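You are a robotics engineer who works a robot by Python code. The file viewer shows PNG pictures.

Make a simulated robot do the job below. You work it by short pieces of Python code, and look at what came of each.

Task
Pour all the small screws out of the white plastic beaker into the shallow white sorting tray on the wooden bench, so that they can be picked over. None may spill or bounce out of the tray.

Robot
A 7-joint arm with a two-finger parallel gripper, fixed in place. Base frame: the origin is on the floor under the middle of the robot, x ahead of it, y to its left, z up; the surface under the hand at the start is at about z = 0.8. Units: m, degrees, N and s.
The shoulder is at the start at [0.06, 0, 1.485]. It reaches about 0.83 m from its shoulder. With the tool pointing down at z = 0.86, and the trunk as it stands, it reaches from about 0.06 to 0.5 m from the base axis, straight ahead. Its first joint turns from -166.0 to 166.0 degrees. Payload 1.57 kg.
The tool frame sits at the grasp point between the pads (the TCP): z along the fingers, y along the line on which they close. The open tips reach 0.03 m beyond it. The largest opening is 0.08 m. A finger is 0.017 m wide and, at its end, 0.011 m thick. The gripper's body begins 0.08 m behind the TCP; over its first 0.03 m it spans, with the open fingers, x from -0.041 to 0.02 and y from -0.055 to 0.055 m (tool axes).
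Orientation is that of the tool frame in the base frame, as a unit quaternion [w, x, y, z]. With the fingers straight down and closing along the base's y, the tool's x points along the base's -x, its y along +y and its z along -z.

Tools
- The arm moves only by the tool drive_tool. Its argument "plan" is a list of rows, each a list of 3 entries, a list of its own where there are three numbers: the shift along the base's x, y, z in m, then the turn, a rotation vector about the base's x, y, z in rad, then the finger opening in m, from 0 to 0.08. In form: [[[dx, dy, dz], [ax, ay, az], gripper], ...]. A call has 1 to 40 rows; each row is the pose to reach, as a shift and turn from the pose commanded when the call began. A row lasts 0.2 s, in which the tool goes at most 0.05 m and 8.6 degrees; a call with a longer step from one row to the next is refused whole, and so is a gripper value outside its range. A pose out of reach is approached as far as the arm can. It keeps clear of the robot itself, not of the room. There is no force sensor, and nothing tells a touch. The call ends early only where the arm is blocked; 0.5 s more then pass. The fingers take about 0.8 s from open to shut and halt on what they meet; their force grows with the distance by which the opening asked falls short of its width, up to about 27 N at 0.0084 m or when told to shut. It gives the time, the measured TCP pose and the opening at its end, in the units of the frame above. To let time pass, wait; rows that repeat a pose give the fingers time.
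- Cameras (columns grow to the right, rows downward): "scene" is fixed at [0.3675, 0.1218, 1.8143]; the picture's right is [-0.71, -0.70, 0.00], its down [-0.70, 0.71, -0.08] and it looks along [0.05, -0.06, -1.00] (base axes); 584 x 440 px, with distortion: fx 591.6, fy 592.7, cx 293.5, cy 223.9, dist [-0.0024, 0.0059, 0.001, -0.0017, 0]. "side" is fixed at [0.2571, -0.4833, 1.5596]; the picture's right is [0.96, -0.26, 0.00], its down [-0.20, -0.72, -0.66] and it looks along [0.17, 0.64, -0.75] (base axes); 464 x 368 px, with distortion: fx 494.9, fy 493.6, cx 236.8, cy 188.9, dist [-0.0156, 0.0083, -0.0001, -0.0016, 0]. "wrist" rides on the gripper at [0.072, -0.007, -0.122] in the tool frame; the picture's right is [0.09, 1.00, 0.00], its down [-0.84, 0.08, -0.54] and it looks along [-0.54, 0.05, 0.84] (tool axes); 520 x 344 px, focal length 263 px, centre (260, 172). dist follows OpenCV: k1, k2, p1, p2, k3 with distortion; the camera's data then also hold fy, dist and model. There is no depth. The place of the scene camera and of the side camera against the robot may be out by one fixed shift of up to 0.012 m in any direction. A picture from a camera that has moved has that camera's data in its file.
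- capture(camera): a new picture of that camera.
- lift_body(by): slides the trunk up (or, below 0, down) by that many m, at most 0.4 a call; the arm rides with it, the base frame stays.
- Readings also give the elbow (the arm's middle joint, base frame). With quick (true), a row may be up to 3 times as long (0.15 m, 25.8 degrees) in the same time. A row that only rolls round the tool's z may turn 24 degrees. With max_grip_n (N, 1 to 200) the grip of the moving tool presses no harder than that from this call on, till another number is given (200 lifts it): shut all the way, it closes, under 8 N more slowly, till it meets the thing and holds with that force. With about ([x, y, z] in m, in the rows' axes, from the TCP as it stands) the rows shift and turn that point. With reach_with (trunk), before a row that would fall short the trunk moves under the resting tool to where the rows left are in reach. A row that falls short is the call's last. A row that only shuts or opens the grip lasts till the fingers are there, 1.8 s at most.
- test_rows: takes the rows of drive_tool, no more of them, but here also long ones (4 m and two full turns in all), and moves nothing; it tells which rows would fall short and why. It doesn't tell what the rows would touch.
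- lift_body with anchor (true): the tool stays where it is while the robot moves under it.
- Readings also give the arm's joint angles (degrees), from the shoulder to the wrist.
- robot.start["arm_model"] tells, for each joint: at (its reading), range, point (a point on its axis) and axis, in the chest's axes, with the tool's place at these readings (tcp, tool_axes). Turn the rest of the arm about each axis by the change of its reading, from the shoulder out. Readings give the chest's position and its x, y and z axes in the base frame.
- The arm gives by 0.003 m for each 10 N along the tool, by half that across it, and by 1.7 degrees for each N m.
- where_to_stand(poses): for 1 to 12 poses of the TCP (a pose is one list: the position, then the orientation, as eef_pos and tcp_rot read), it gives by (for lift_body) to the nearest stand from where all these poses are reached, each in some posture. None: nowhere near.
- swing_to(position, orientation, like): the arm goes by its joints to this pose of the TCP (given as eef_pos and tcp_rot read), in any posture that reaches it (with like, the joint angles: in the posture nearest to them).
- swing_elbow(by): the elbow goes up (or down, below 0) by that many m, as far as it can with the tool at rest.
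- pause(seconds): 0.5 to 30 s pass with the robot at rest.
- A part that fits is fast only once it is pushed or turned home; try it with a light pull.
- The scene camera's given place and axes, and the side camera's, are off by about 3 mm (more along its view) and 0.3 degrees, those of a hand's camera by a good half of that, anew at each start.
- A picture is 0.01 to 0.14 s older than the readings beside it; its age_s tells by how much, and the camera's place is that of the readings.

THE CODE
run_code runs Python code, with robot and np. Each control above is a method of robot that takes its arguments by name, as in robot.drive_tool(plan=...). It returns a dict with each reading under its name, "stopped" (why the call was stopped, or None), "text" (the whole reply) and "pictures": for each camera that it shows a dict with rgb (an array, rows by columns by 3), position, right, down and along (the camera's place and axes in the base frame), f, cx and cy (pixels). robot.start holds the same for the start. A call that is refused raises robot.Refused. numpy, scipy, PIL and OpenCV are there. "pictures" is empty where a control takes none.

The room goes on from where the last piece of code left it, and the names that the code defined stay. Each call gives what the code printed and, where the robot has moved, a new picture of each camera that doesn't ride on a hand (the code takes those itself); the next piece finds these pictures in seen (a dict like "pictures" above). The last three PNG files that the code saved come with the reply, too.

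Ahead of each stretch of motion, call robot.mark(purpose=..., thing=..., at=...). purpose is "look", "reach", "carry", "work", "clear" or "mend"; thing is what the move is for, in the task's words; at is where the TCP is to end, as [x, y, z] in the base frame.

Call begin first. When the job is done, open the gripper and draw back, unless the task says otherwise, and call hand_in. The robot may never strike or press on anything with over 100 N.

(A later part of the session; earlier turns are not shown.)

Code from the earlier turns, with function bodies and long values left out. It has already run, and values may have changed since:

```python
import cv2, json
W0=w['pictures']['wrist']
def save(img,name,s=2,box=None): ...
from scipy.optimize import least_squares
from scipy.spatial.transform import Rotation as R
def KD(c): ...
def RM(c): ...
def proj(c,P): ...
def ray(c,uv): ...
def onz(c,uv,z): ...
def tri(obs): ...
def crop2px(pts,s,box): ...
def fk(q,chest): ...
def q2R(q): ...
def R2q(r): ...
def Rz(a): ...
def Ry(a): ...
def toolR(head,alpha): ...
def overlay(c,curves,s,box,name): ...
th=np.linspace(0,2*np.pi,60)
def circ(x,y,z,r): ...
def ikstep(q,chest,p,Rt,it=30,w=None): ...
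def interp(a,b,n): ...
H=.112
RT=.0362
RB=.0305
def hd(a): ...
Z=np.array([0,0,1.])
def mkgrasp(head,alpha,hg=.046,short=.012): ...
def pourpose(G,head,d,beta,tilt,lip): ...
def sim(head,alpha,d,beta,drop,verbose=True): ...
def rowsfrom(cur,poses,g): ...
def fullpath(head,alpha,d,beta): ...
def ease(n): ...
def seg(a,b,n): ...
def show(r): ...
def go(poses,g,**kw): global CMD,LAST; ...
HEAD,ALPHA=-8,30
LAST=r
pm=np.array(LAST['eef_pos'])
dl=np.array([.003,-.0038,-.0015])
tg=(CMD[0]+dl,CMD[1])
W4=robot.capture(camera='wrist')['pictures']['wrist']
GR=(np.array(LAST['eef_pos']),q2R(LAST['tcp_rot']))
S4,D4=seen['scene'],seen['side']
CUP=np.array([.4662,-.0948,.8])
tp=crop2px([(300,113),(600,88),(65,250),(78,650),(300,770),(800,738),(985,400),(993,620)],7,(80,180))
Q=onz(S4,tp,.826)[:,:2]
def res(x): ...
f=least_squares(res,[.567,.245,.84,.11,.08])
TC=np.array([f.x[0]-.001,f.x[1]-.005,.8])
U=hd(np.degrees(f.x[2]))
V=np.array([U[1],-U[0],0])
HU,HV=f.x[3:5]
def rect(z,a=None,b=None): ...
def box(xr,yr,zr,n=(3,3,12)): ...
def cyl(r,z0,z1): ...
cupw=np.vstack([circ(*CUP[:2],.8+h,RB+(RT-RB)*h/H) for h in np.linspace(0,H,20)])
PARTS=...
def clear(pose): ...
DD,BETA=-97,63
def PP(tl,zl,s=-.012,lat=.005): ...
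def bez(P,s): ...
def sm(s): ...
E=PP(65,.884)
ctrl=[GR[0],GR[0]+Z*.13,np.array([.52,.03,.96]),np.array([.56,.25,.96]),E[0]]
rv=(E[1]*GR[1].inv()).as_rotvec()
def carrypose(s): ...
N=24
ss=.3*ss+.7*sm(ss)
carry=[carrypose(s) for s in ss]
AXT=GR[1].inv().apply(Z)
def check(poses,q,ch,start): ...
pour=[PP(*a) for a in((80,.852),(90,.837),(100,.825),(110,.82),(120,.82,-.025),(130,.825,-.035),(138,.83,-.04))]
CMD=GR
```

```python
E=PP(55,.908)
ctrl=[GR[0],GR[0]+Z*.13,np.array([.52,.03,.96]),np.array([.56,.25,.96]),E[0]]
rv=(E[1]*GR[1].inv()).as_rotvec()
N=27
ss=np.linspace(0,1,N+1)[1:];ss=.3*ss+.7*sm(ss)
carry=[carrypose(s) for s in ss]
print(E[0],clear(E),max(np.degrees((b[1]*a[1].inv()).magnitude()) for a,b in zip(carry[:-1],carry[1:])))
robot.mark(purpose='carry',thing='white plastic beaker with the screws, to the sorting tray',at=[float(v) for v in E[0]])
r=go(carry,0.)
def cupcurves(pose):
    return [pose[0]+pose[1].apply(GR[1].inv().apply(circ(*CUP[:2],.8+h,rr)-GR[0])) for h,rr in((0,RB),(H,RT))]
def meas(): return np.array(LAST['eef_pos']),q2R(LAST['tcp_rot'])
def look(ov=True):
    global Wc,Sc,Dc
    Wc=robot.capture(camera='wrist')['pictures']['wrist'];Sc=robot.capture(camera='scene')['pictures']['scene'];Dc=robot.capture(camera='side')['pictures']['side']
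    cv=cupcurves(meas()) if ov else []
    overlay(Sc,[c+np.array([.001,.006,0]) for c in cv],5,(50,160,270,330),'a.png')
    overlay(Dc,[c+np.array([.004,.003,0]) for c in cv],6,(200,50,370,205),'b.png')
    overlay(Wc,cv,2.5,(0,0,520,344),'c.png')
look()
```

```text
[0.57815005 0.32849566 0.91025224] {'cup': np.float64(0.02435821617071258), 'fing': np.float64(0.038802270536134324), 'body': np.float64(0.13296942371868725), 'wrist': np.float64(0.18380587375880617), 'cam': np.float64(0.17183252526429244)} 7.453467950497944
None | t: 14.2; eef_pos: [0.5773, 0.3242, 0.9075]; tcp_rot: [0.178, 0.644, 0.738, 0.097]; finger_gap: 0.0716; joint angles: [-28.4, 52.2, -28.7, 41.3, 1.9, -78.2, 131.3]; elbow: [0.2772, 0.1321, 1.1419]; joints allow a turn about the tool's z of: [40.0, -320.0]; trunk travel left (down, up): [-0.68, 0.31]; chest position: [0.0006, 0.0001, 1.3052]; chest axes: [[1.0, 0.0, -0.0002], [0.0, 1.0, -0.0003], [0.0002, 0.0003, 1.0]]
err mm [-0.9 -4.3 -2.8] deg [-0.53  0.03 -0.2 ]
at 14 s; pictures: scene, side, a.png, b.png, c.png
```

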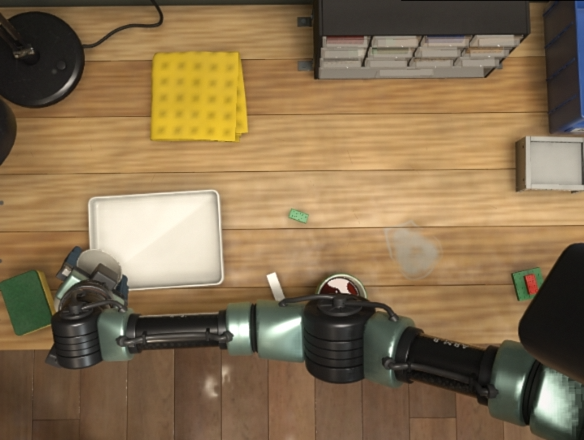

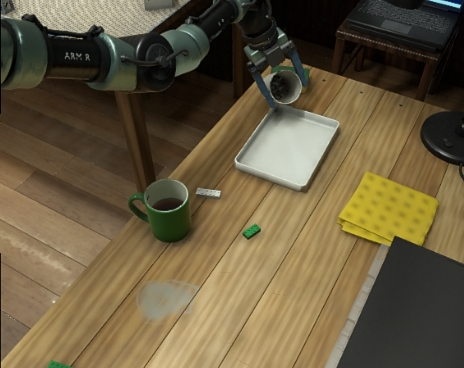

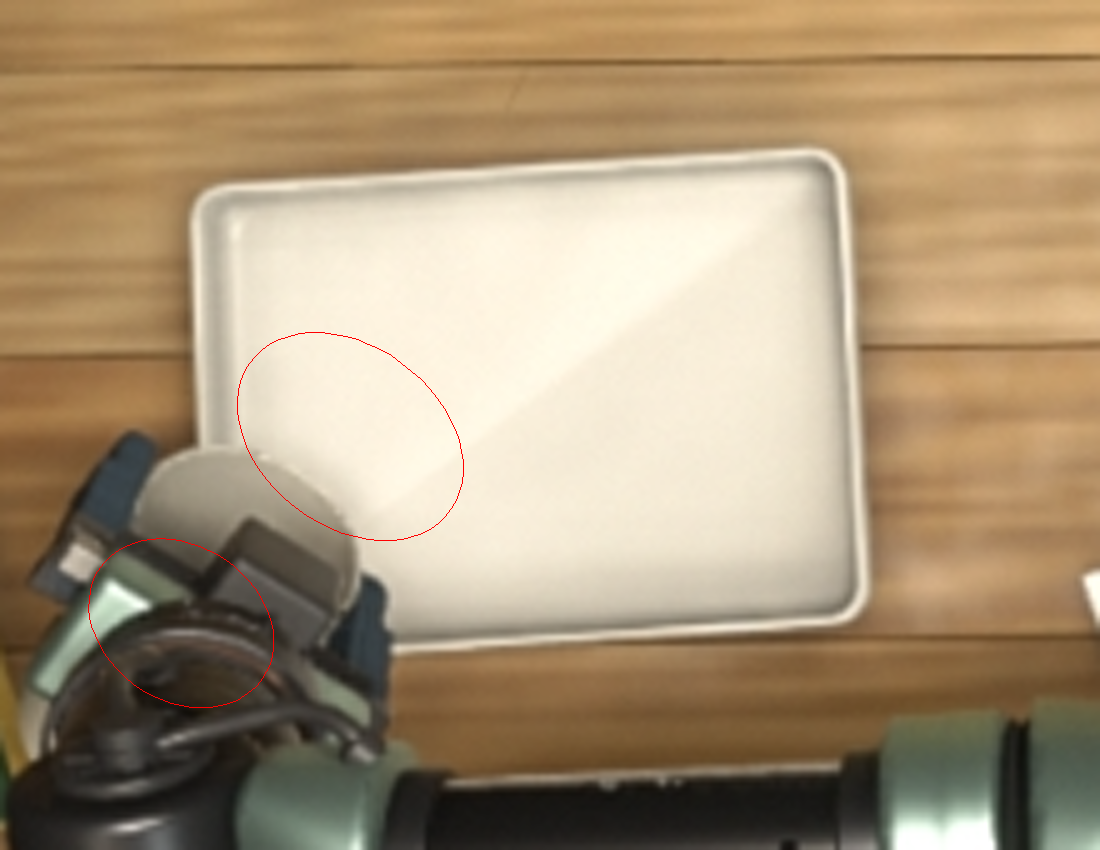

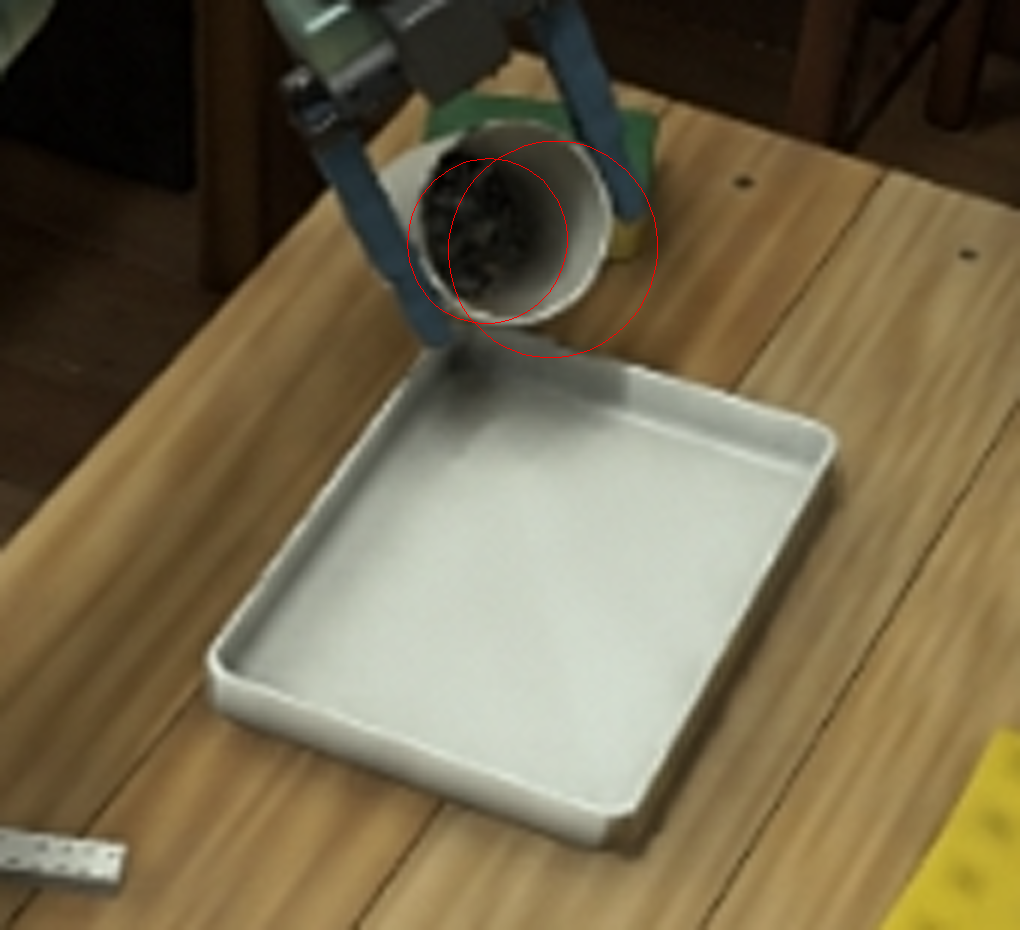

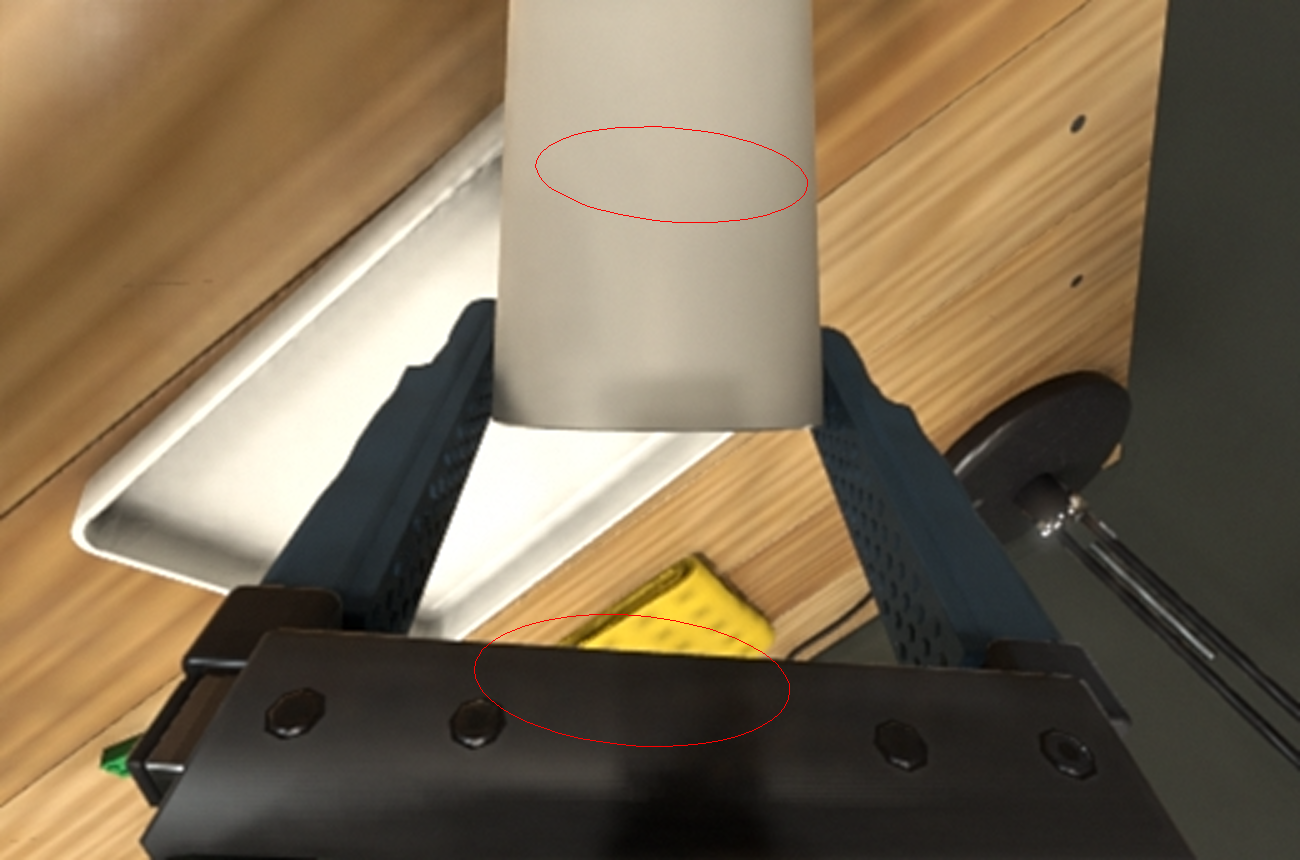

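```python
S5,D5,W5=Sc,Dc,Wc;M5=meas()
def gam(img,g=.7): return (np.clip(img/255.,0,1)**g*255).astype(np.uint8)
save(gam(D5['rgb']),'b.png',12,(245,45,325,125))
save(S5['rgb'],'a.png',10,(40,230,150,340))
save(seen['side']['rgb'],'c.png',12,(245,45,325,125))
```

```text
at 14 s; pictures: b.png, a.png, c.png
```

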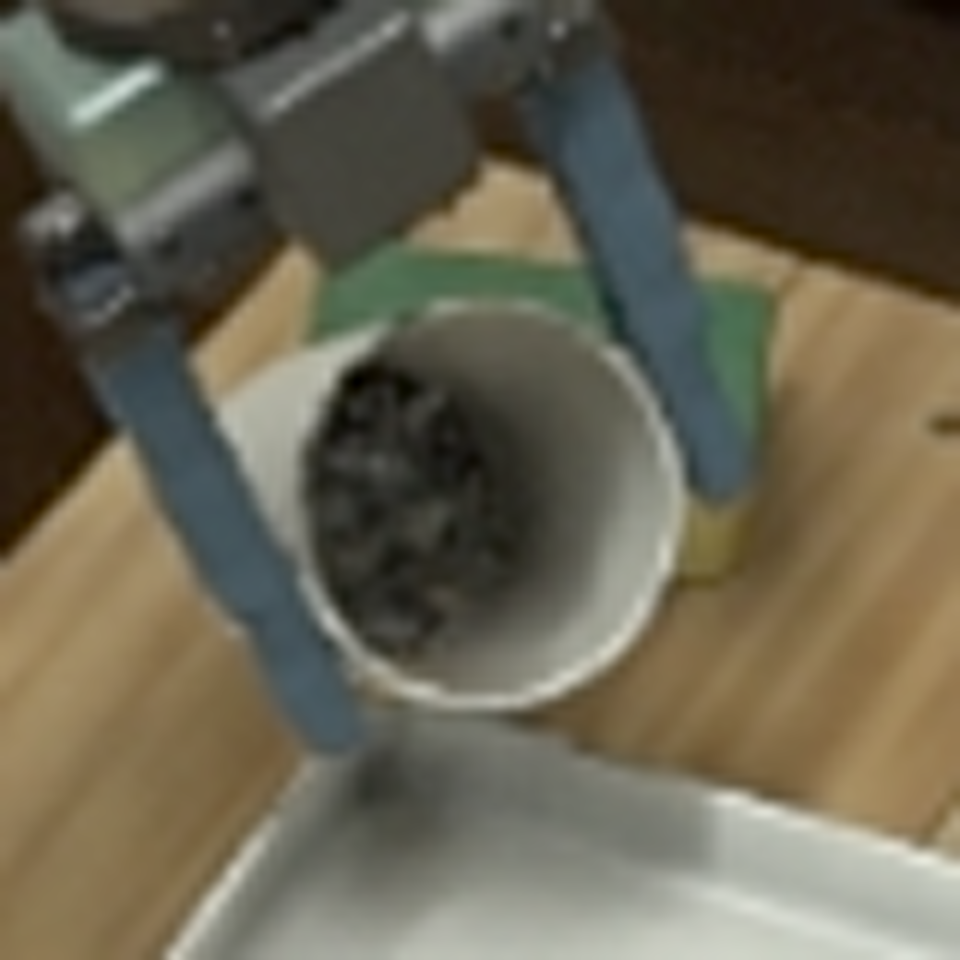

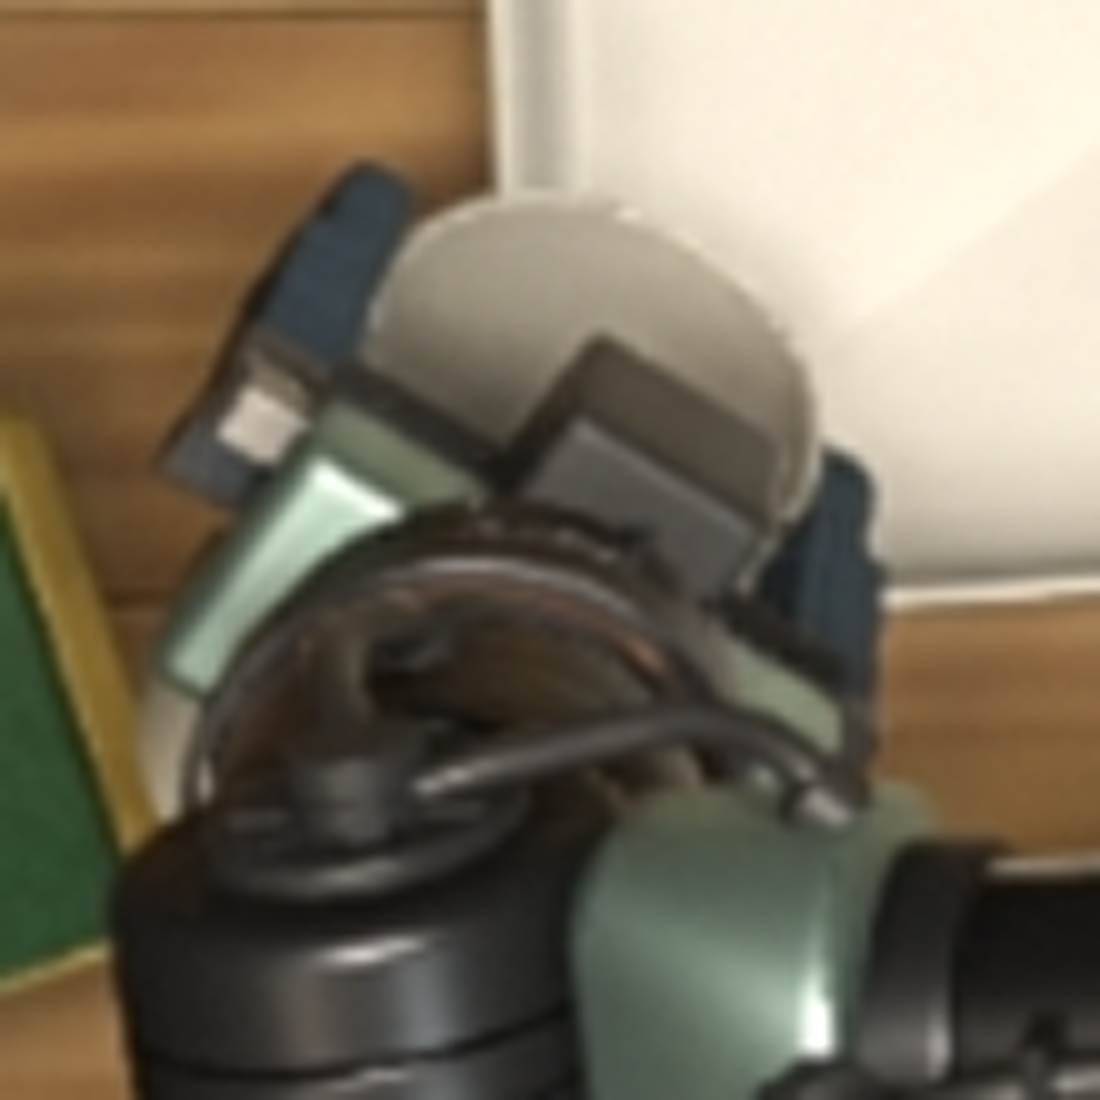

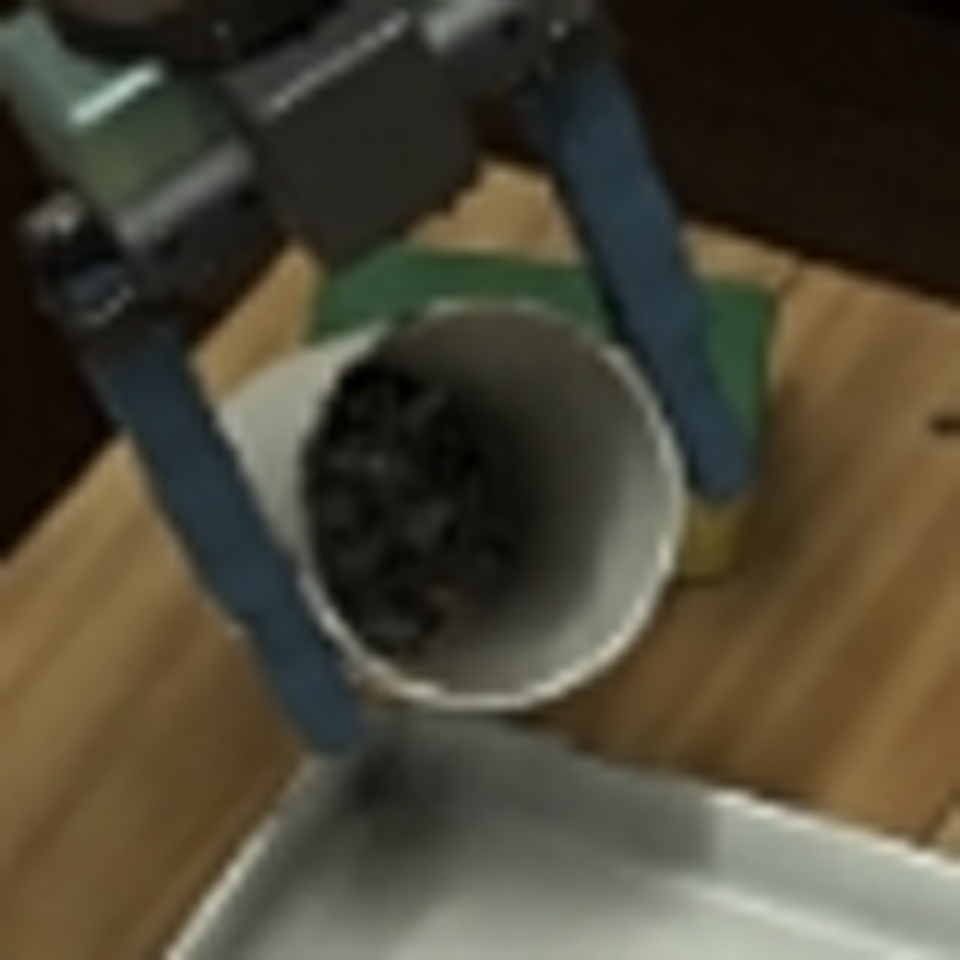

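```python
def shifted(c,off):
    c=dict(c);c['position']=np.array(c['position'])-np.array(off);return c
def wfix(c):
    c=dict(c);c['position']=np.array(c['position'])-np.array(c['right'])*.003-np.array(c['down'])*.001;return c
# check the fixed cameras' offsets on the finger tips
g=.0716/2
tipL=M5[0]+M5[1].apply([0,g+.0055,.03]);tipR=M5[0]+M5[1].apply([0,-g-.0055,.03])
print('tips',tipL,tipR)
for c,s,b in((shifted(D5,[.004,.003,0]),12,(245,45)),(shifted(S5,[.001,.006,0]),10,(40,230))):
    print((proj(c,[tipL,tipR])-b+.5)*s-.5)
rimD=crop2px([(490,303),(600,345),(675,500),(630,640),(490,703),(370,670),(305,560),(305,450),(380,335)],12,(245,45))
rimS=crop2px([(375,320),(420,235),(530,195),(630,213),(740,290),(810,400),(790,515)],10,(40,230))
rimW=crop2px([(520,427),(650,431),(780,429)],2.5,(0,0))
silW=crop2px([(509,5),(503,150),(497,300),(812,5),(816,170),(820,320)],2.5,(0,0))
silD=crop2px([(380,322),(290,365),(225,410)],12,(245,45))
def cupmodel(x):
    a=np.array([np.sin(x[3])*np.cos(x[4]),np.sin(x[3])*np.sin(x[4]),np.cos(x[3])]);e1=np.cross(a,Z);e1/=np.linalg.norm(e1);e2=np.cross(a,e1)
    t=np.linspace(0,2*np.pi,720)
    def ring(h,r): return x[:3]+a*(h-H)+r*(np.outer(np.cos(t),e1)+np.outer(np.sin(t),e2))
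    return a,ring
def dcurve(c,P,pts):
    uv=proj(c,P);return np.array([np.linalg.norm(uv-p,axis=1).min() for p in pts])
def dsil(c,ring,pts):
    uv=np.vstack([proj(c,ring(0,RB)),proj(c,ring(H,RT))]).astype(np.float32);hull=cv2.convexHull(uv)
    return np.array([cv2.pointPolygonTest(hull,(float(p[0]),float(p[1])),True) for p in pts])
Dx,Sx,Wx=shifted(D5,[.004,.003,0]),shifted(S5,[.001,.006,0]),wfix(W5)
def res(x):
    a,ring=cupmodel(x)
    return np.r_[dcurve(Dx,ring(H,RT-.001),rimD),dcurve(Sx,ring(H,RT-.001),rimS),.5*dsil(Wx,ring,rimW),.5*dsil(Wx,ring,silW),dsil(Dx,ring,silD)]
f=least_squares(res,[.575,.32,.905,np.radians(55),np.radians(-97)],x_scale=[.01,.01,.01,.1,.1],diff_step=1e-3)
print(f.x[:3],np.degrees(f.x[3:]),f.fun.round(1))
a,ring=cupmodel(f.x);B=ring(0,RB);print('lowest',B[B[:,2].argmin()],'base centre',B.mean(0))
print('rim centre in tool',M5[1].inv().apply(f.x[:3]-M5[0]),'axis in tool',M5[1].inv().apply(a),'orig',AXT)
X5=f.x
overlay(Dx,[ring(0,RB),ring(H,RT)],12,(245,45,325,125),'b.png');overlay(Sx,[ring(0,RB),ring(H,RT)],10,(40,230,150,340),'a.png');overlay(Wx,[ring(0,RB),ring(H,RT)],2.5,(0,0,520,344),'c.png')
```

```text
tips [0.62673783 0.32790065 0.89533875] [0.55111101 0.31533627 0.86459008]
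[[712.79169739 504.86955088]
 [330.74484118 748.14241588]]
[[382.47368767 209.08037641]
 [838.70198628 490.76114419]]
[0.57880799 0.32180414 0.90707129] [ 51.23060787 -90.05819877] [ 0.9  1.   0.7  0.4  0.8  0.5  0.8  0.4  0.6  0.1  1.3  1.5  0.8  0.8
  1.   1.3  1.3  0.2 -0.6  0.4 -0.6 -1.5 -0.6  1.2  2.7 -1.  -1.  -0.1]
lowest [0.57894392 0.39002869 0.81315834] base centre [0.57885433 0.40912747 0.8369383 ]
rim centre in tool [-0.00246218  0.00085665  0.00118398] axis in tool [-0.85383087  0.11378261 -0.50796295] orig [-8.63933447e-01 -1.74022449e-04 -5.03605965e-01]
at 14 s; pictures: b.png, a.png, c.png
```

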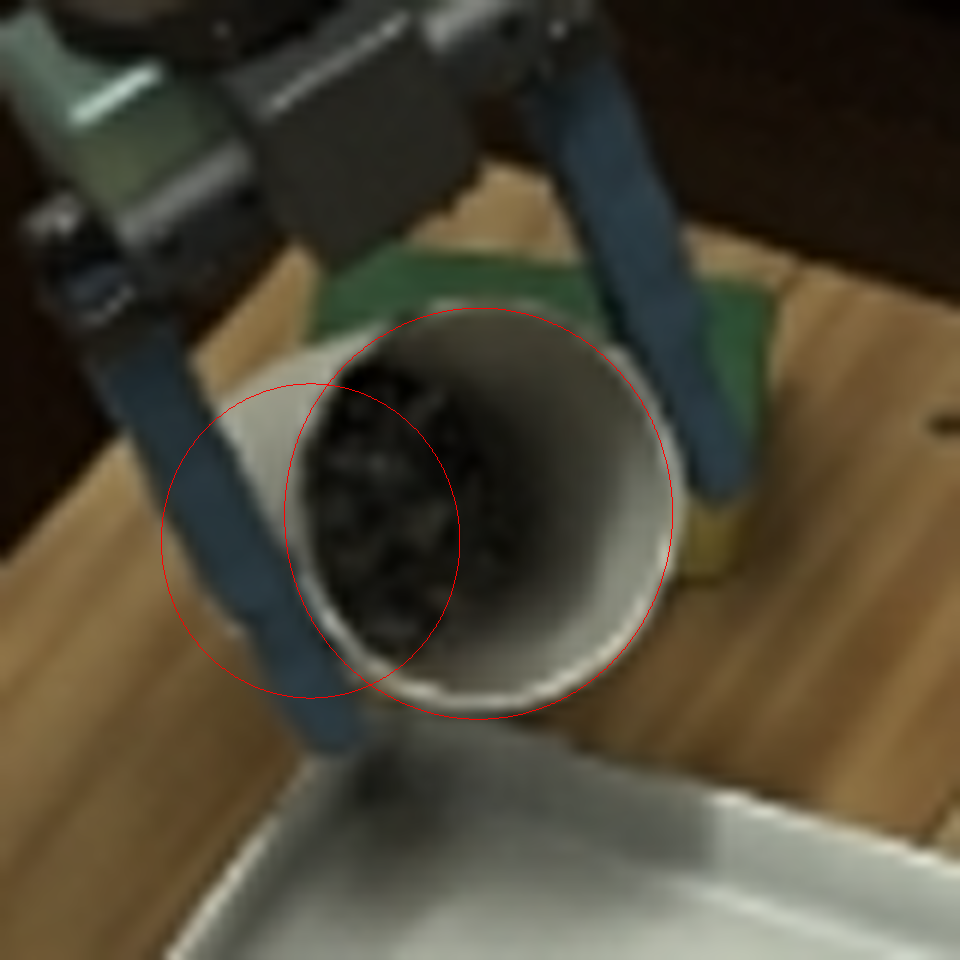

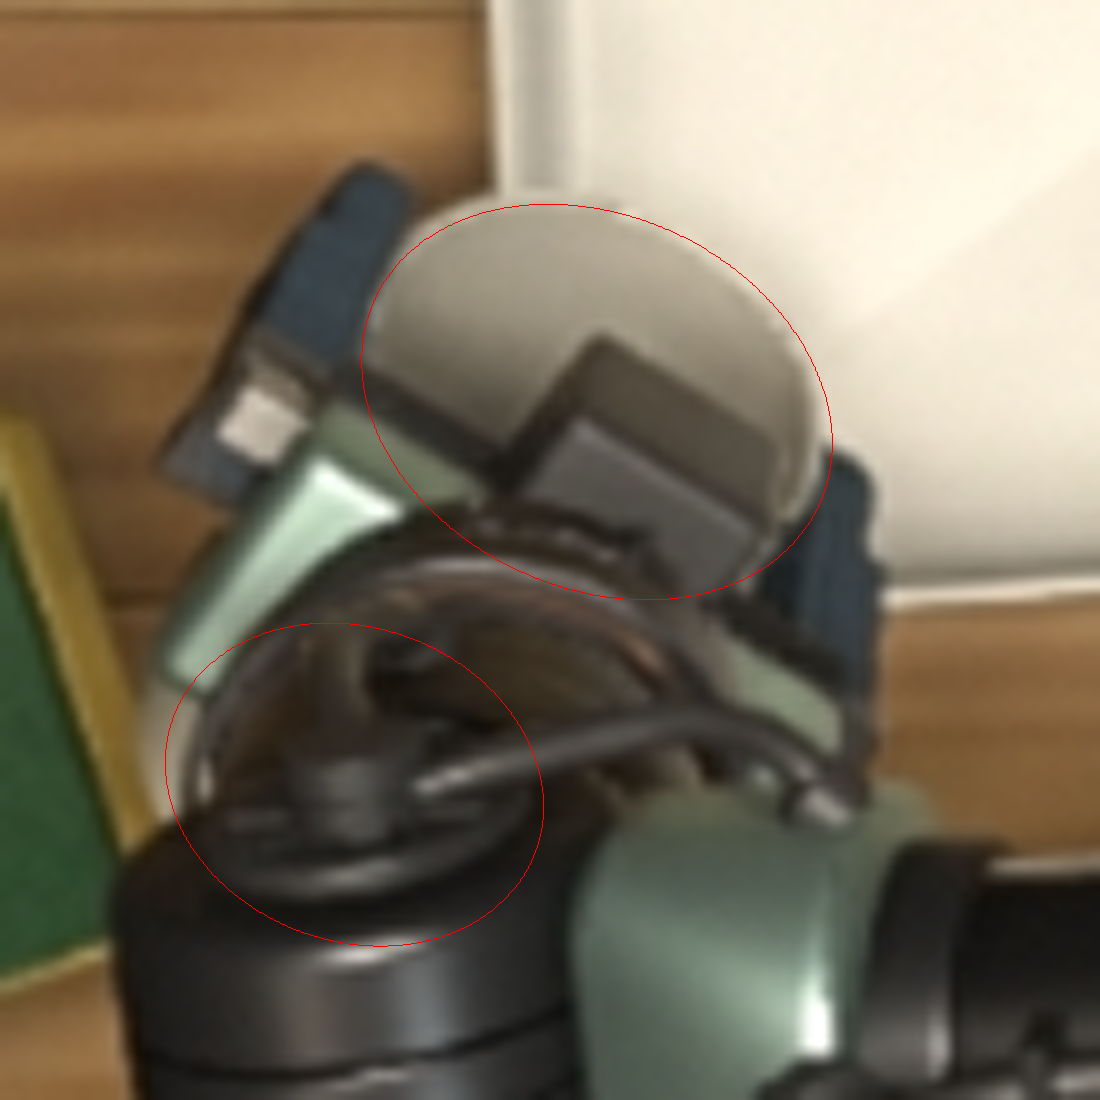

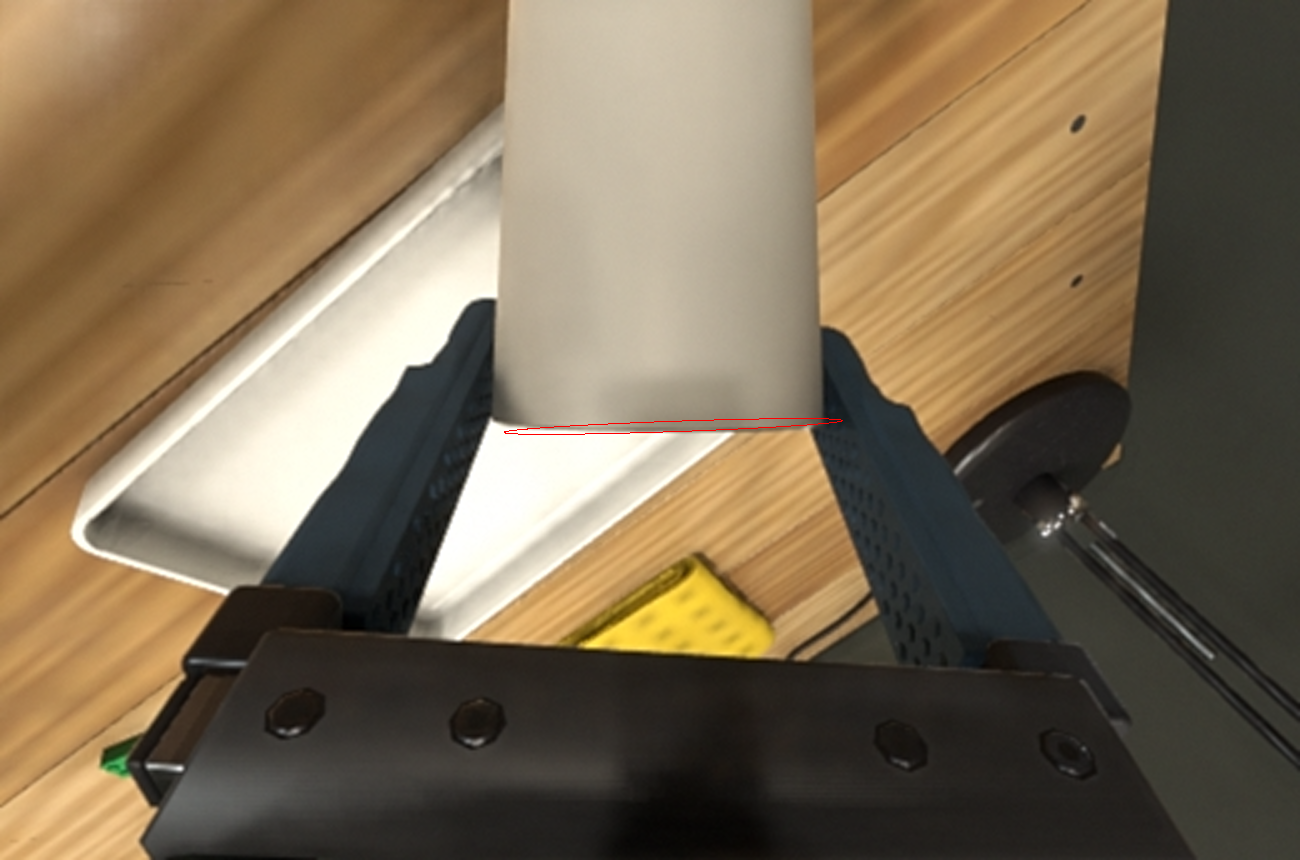

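```python
robot.mark(purpose='mend',thing='white plastic beaker that slid in the grip',at=[float(v) for v in M5[0]])
r=go([CMD,CMD],0.,max_grip_n=200)
look(False)
print(np.abs(Wc['rgb'].astype(int)-W5['rgb']).mean())
```

```text
None | t: 15.0; eef_pos: [0.5779, 0.3264, 0.9074]; tcp_rot: [0.175, 0.644, 0.739, 0.097]; finger_gap: 0.0711; joint angles: [-28.4, 52.6, -28.4, 40.5, 2.3, -77.8, 130.9]; elbow: [0.2764, 0.1323, 1.1434]; joints allow a turn about the tool's z of: [40.0, -320.0]; trunk travel left (down, up): [-0.68, 0.31]; chest position: [0.0005, -0.0001, 1.3053]; chest axes: [[1.0, 0.0, -0.0001], [0.0, 1.0, -0.0001], [0.0001, 0.0001, 1.0]]
err mm [-0.3 -2.1 -2.9] deg [-0.32  0.31 -0.09]
6.862419871794872
at 15 s; pictures: scene, side, a.png, b.png, c.png
```

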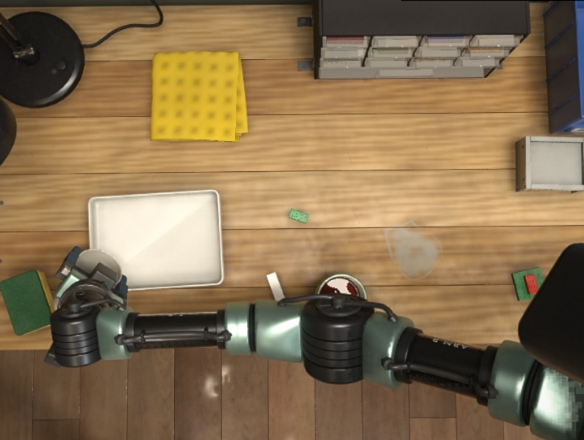

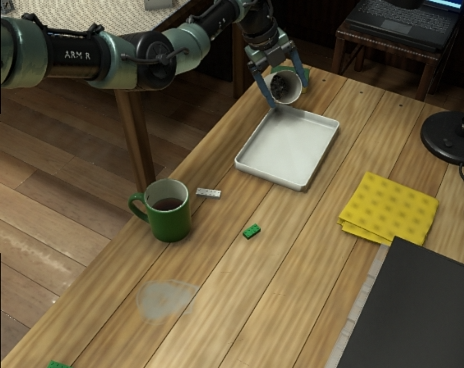

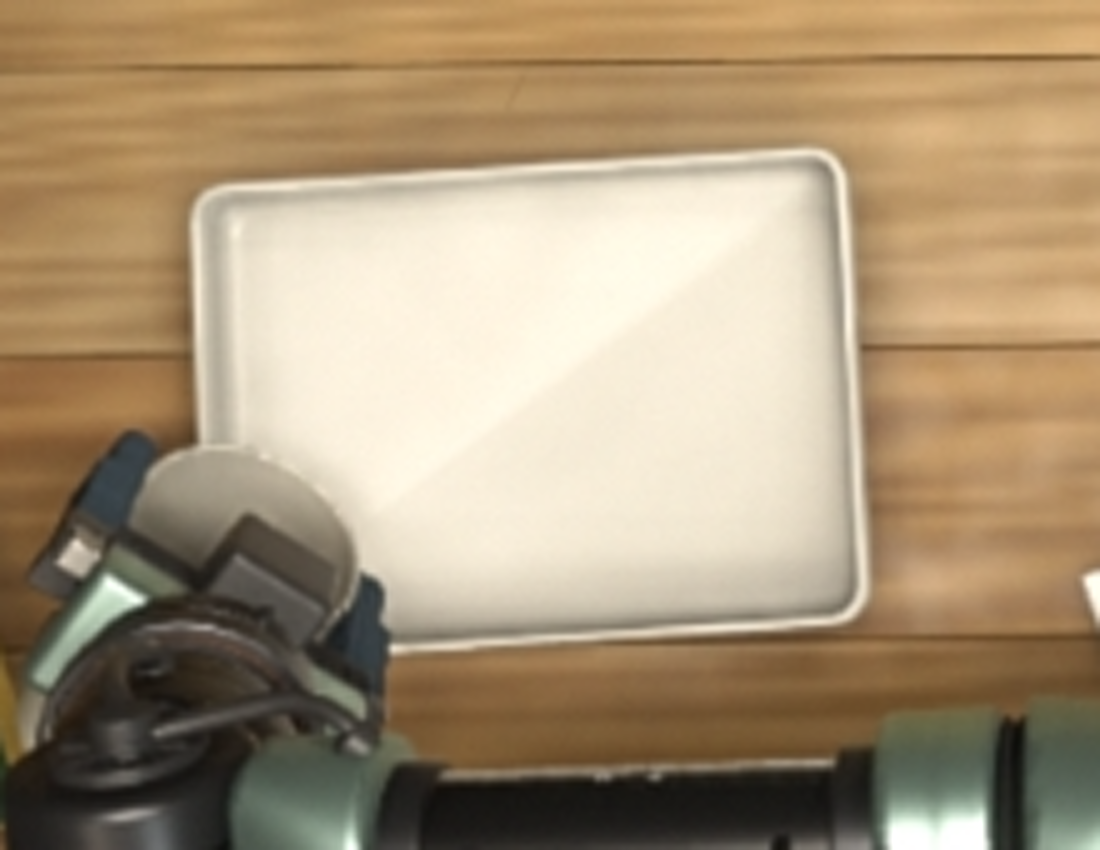

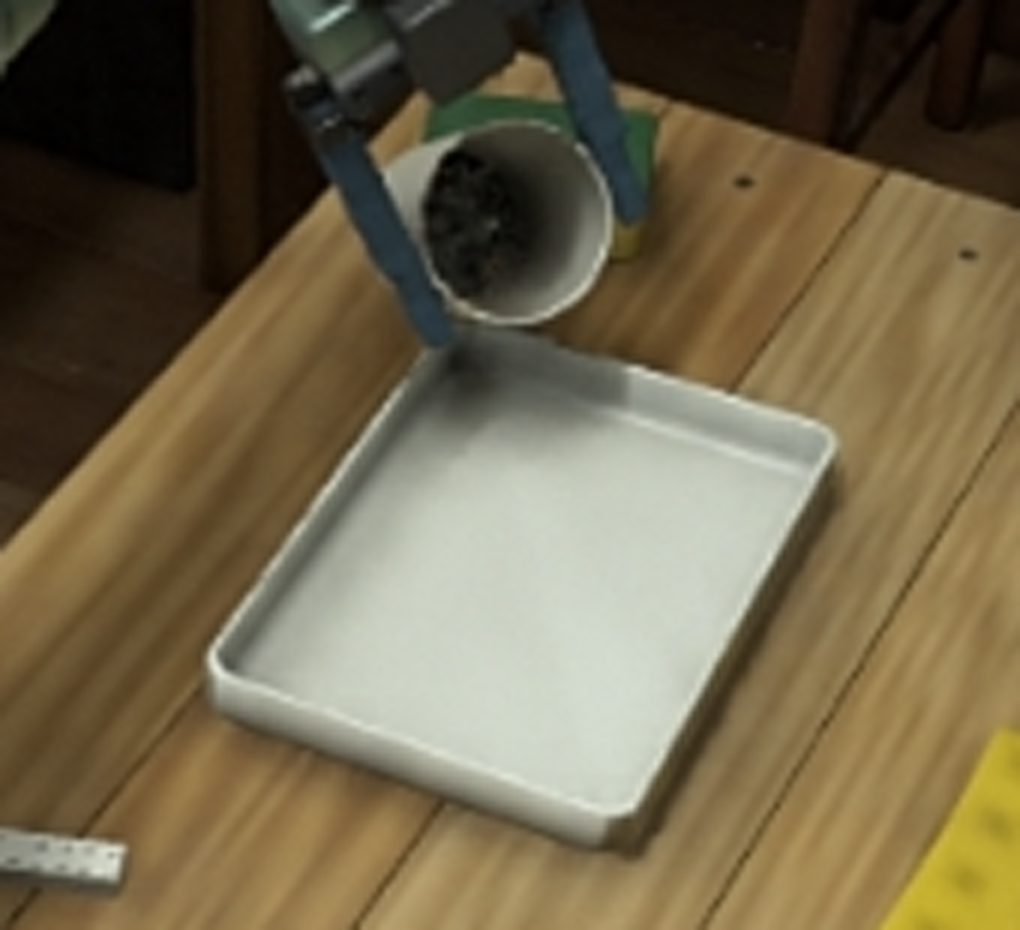

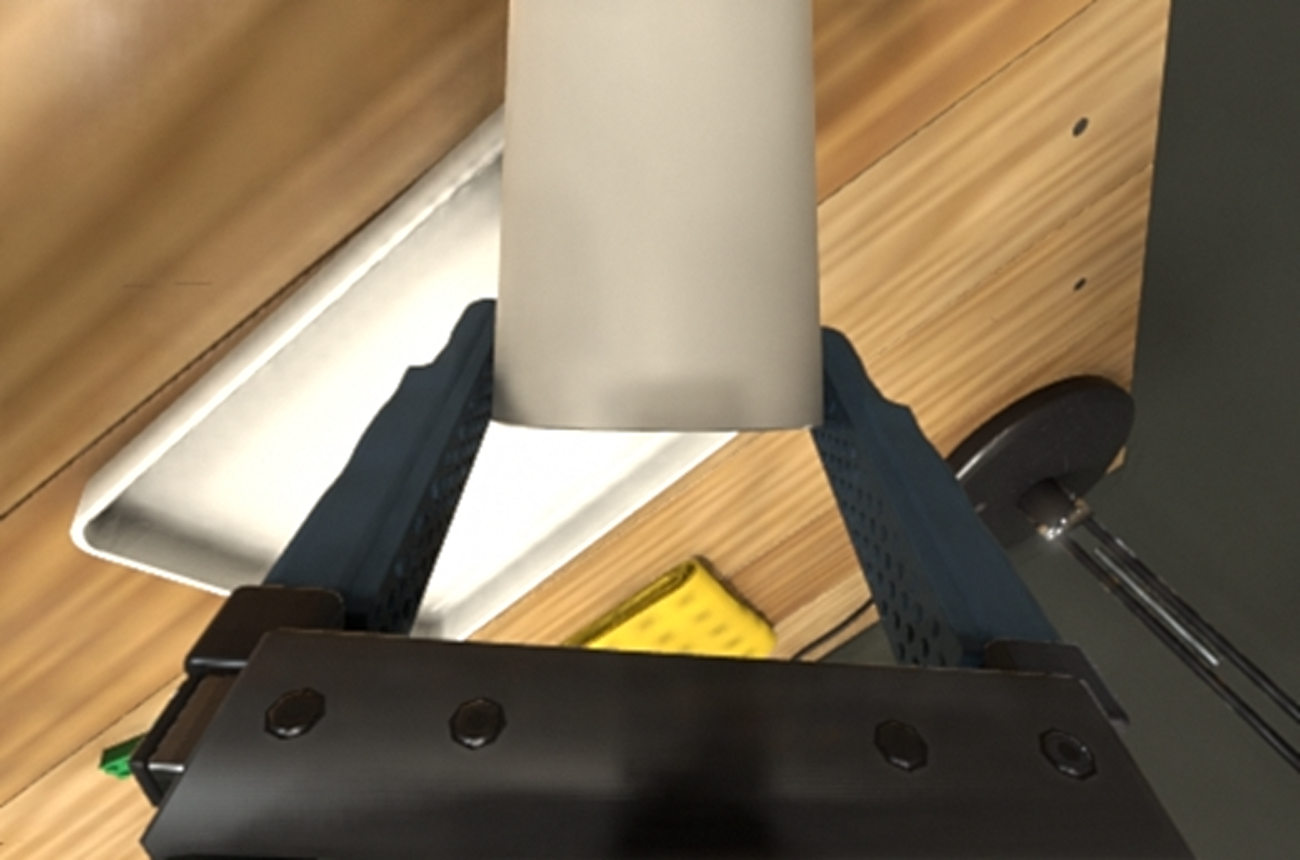

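```python
rc=np.array([-.0025,0,.001]);ax=np.array([-.858,.078,-.508]);ax/=np.linalg.norm(ax)
def cup_in_tool(rc,ax):
    e1=np.cross(ax,[0,1,0]);e1/=np.linalg.norm(e1);e2=np.cross(ax,e1)
    return [rc+ax*(h-H)+(RB+(RT-RB)*h/H)*(np.outer(np.cos(th),e1)+np.outer(np.sin(th),e2)) for h in np.linspace(0,H,20)]
CT=cup_in_tool(rc,ax);PARTS['cup']=np.vstack(CT)
def cupcurves(pose): return [pose[0]+pose[1].apply(CT[i]) for i in(0,-1)]
def align(a,b):
    c=np.cross(a,b);n=np.linalg.norm(c)
    return R.from_rotvec(c/n*np.arctan2(n,a@b)) if n>1e-9 else R.identity()
H2=-12
Ru=toolR(H2,30);Ru=align(Ru.apply(ax),Z)*Ru
C2=np.array([.567,.250,.803])
Eu=(C2+Z*(H+.025)-Ru.apply(rc),Ru)
st=CMD
ctrl=[st[0],st[0]+Z*.07,np.array([.572,.275,.975]),np.array([Eu[0][0],Eu[0][1],.97]),Eu[0]]
rv=(Eu[1]*st[1].inv()).as_rotvec()
N=24;ss=np.linspace(0,1,N+1)[1:];ss=.3*ss+.7*sm(ss)
path=[(bez(ctrl,s),R.from_rotvec(rv*sm((s-.03)/.85))*st[1]) for s in ss]
AXT=ax
check(path,LAST['joint angles'],np.array(LAST['chest position']),st)
print(robot.test_rows(plan=rowsfrom(CMD,path,0.))['text'])
```

```text
[0.578 0.328 0.915] tilt 53 step 0.004 0.0 [-28.  53. -28.  42.   2. -79. 131.] e0.000 elb [0.28 0.13 1.14] cup 0.005
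[0.578 0.328 0.92 ] tilt 53 step 0.006 0.0 [-28.  52. -28.  43.   2. -80. 131.] e0.000 elb [0.28 0.13 1.14] cup 0.009
[0.578 0.327 0.927] tilt 52 step 0.007 0.4 [-28.  52. -29.  45.   2. -81. 130.] e0.000 elb [0.28 0.13 1.14] cup 0.014
[0.578 0.326 0.934] tilt 52 step 0.007 1.1 [-27.  52. -29.  47.   2. -83. 129.] e0.000 elb [0.28 0.13 1.14] cup 0.018
[0.577 0.323 0.942] tilt 50 step 0.008 2.0 [-27.  51. -30.  50.   1. -85. 128.] e0.000 elb [0.28 0.13 1.14] cup 0.021
[0.577 0.32  0.948] tilt 48 step 0.008 3.0 [-26.  51. -31.  52.   0. -86. 126.] e0.000 elb [0.28 0.12 1.14] cup 0.025
[0.576 0.315 0.954] tilt 46 step 0.007 4.1 [-25.  50. -33.  55.  -1. -88. 123.] e0.000 elb [0.28 0.12 1.13] cup 0.028
[0.576 0.31  0.959] tilt 42 step 0.007 5.2 [-24.  49. -35.  58.  -3. -89. 120.] e0.000 elb [0.28 0.11 1.13] cup 0.03
[0.575 0.304 0.963] tilt 38 step 0.007 6.1 [-22.  47. -38.  62.  -5. -90. 116.] e0.000 elb [0.27 0.11 1.12] cup 0.031
[0.574 0.297 0.966] tilt 33 step 0.007 6.9 [-20.  46. -41.  65.  -8. -91. 111.] e0.000 elb [0.27 0.1  1.11] cup 0.032
[0.573 0.291 0.968] tilt 28 step 0.007 7.3 [-18.  44. -44.  69. -10. -91. 107.] e0.000 elb [0.27 0.09 1.1 ] cup 0.034
[0.572 0.284 0.969] tilt 23 step 0.007 7.4 [-15.  42. -48.  72. -13. -90. 102.] e0.000 elb [0.26 0.08 1.1 ] cup 0.037
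[0.571 0.278 0.968] tilt 18 step 0.006 7.2 [-12.  40. -52.  75. -16. -89.  97.] e0.000 elb [0.26 0.07 1.09] cup 0.038
[0.57  0.272 0.967] tilt 13 step 0.006 6.7 [ -9.  38. -55.  78. -19. -87.  92.] e0.000 elb [0.25 0.05 1.08] cup 0.038
[0.569 0.267 0.966] tilt 9 step 0.006 5.9 [ -6.  36. -58.  80. -22. -86.  88.] e0.000 elb [0.25 0.04 1.07] cup 0.037
[0.568 0.262 0.963] tilt 5 step 0.005 4.8 [ -3.  34. -61.  82. -24. -84.  85.] e0.000 elb [0.24 0.04 1.07] cup 0.037
[0.567 0.258 0.96 ] tilt 3 step 0.005 3.6 [ -1.  33. -63.  83. -26. -82.  82.] e0.000 elb [0.24 0.03 1.06] cup 0.038
[0.566 0.256 0.957] tilt 1 step 0.004 2.3 [  1.  32. -65.  84. -28. -80.  81.] e0.000 elb [0.23 0.02 1.06] cup 0.039
[0.566 0.254 0.953] tilt 0 step 0.004 1.1 [  2.  32. -66.  84. -28. -80.  80.] e0.000 elb [0.23 0.02 1.06] cup 0.039
[0.565 0.252 0.95 ] tilt 0 step 0.004 0.1 [  2.  31. -66.  84. -29. -79.  80.] e0.000 elb [0.23 0.02 1.05] cup 0.035
[0.565 0.251 0.946] tilt 0 step 0.004 0.0 [  3.  31. -66.  83. -29. -79.  81.] e0.000 elb [0.23 0.02 1.05] cup 0.032
[0.565 0.251 0.943] tilt 0 step 0.003 0.0 [  3.  31. -66.  83. -29. -78.  81.] e0.000 elb [0.23 0.02 1.05] cup 0.029
[0.565 0.251 0.94 ] tilt 0 step 0.003 0.0 [  3.  31. -66.  83. -29. -78.  81.] e0.000 elb [0.22 0.02 1.05] cup 0.026
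[0.565 0.251 0.938] tilt 0 step 0.002 0.0 [  3.  30. -66.  82. -29. -78.  82.] e0.000 elb [0.22 0.02 1.05] cup 0.024
every row is in reach
at 15 s; pictures: scene, side
```

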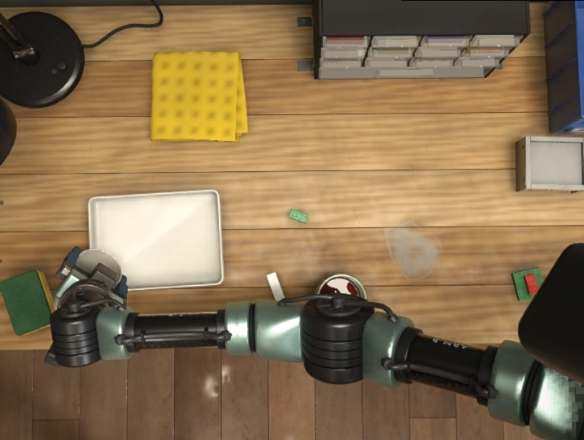

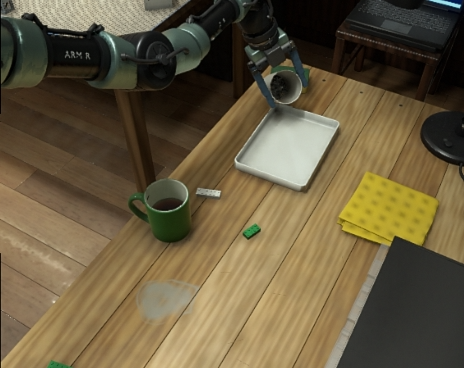

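```python
robot.mark(purpose='mend',thing='white plastic beaker, stood in the tray to grip it lower',at=[float(v) for v in Eu[0]-Z*.025])
r=go(path,0.)
look()
S6,D6,W6=Sc,Dc,Wc;M6=meas()
```

```text
None | t: 20.0; eef_pos: [0.5641, 0.2488, 0.9363]; tcp_rot: [0.497, 0.113, 0.86, -0.019]; finger_gap: 0.0711; joint angles: [3.3, 31.4, -68.0, 81.9, -28.6, -78.0, 83.0]; elbow: [0.227, 0.0184, 1.0543]; joints allow a turn about the tool's z of: [100.0, -320.0]; trunk travel left (down, up): [-0.68, 0.31]; chest position: [0.0005, -0.0001, 1.3052]; chest axes: [[1.0, 0.0, -0.0001], [0.0, 1.0, -0.0001], [0.0001, 0.0001, 1.0]]
err mm [-0.8 -1.8 -2.1] deg [ 0.06 -0.2  -0.35]
at 20 s; pictures: scene, side, a.png, b.png, c.png
```

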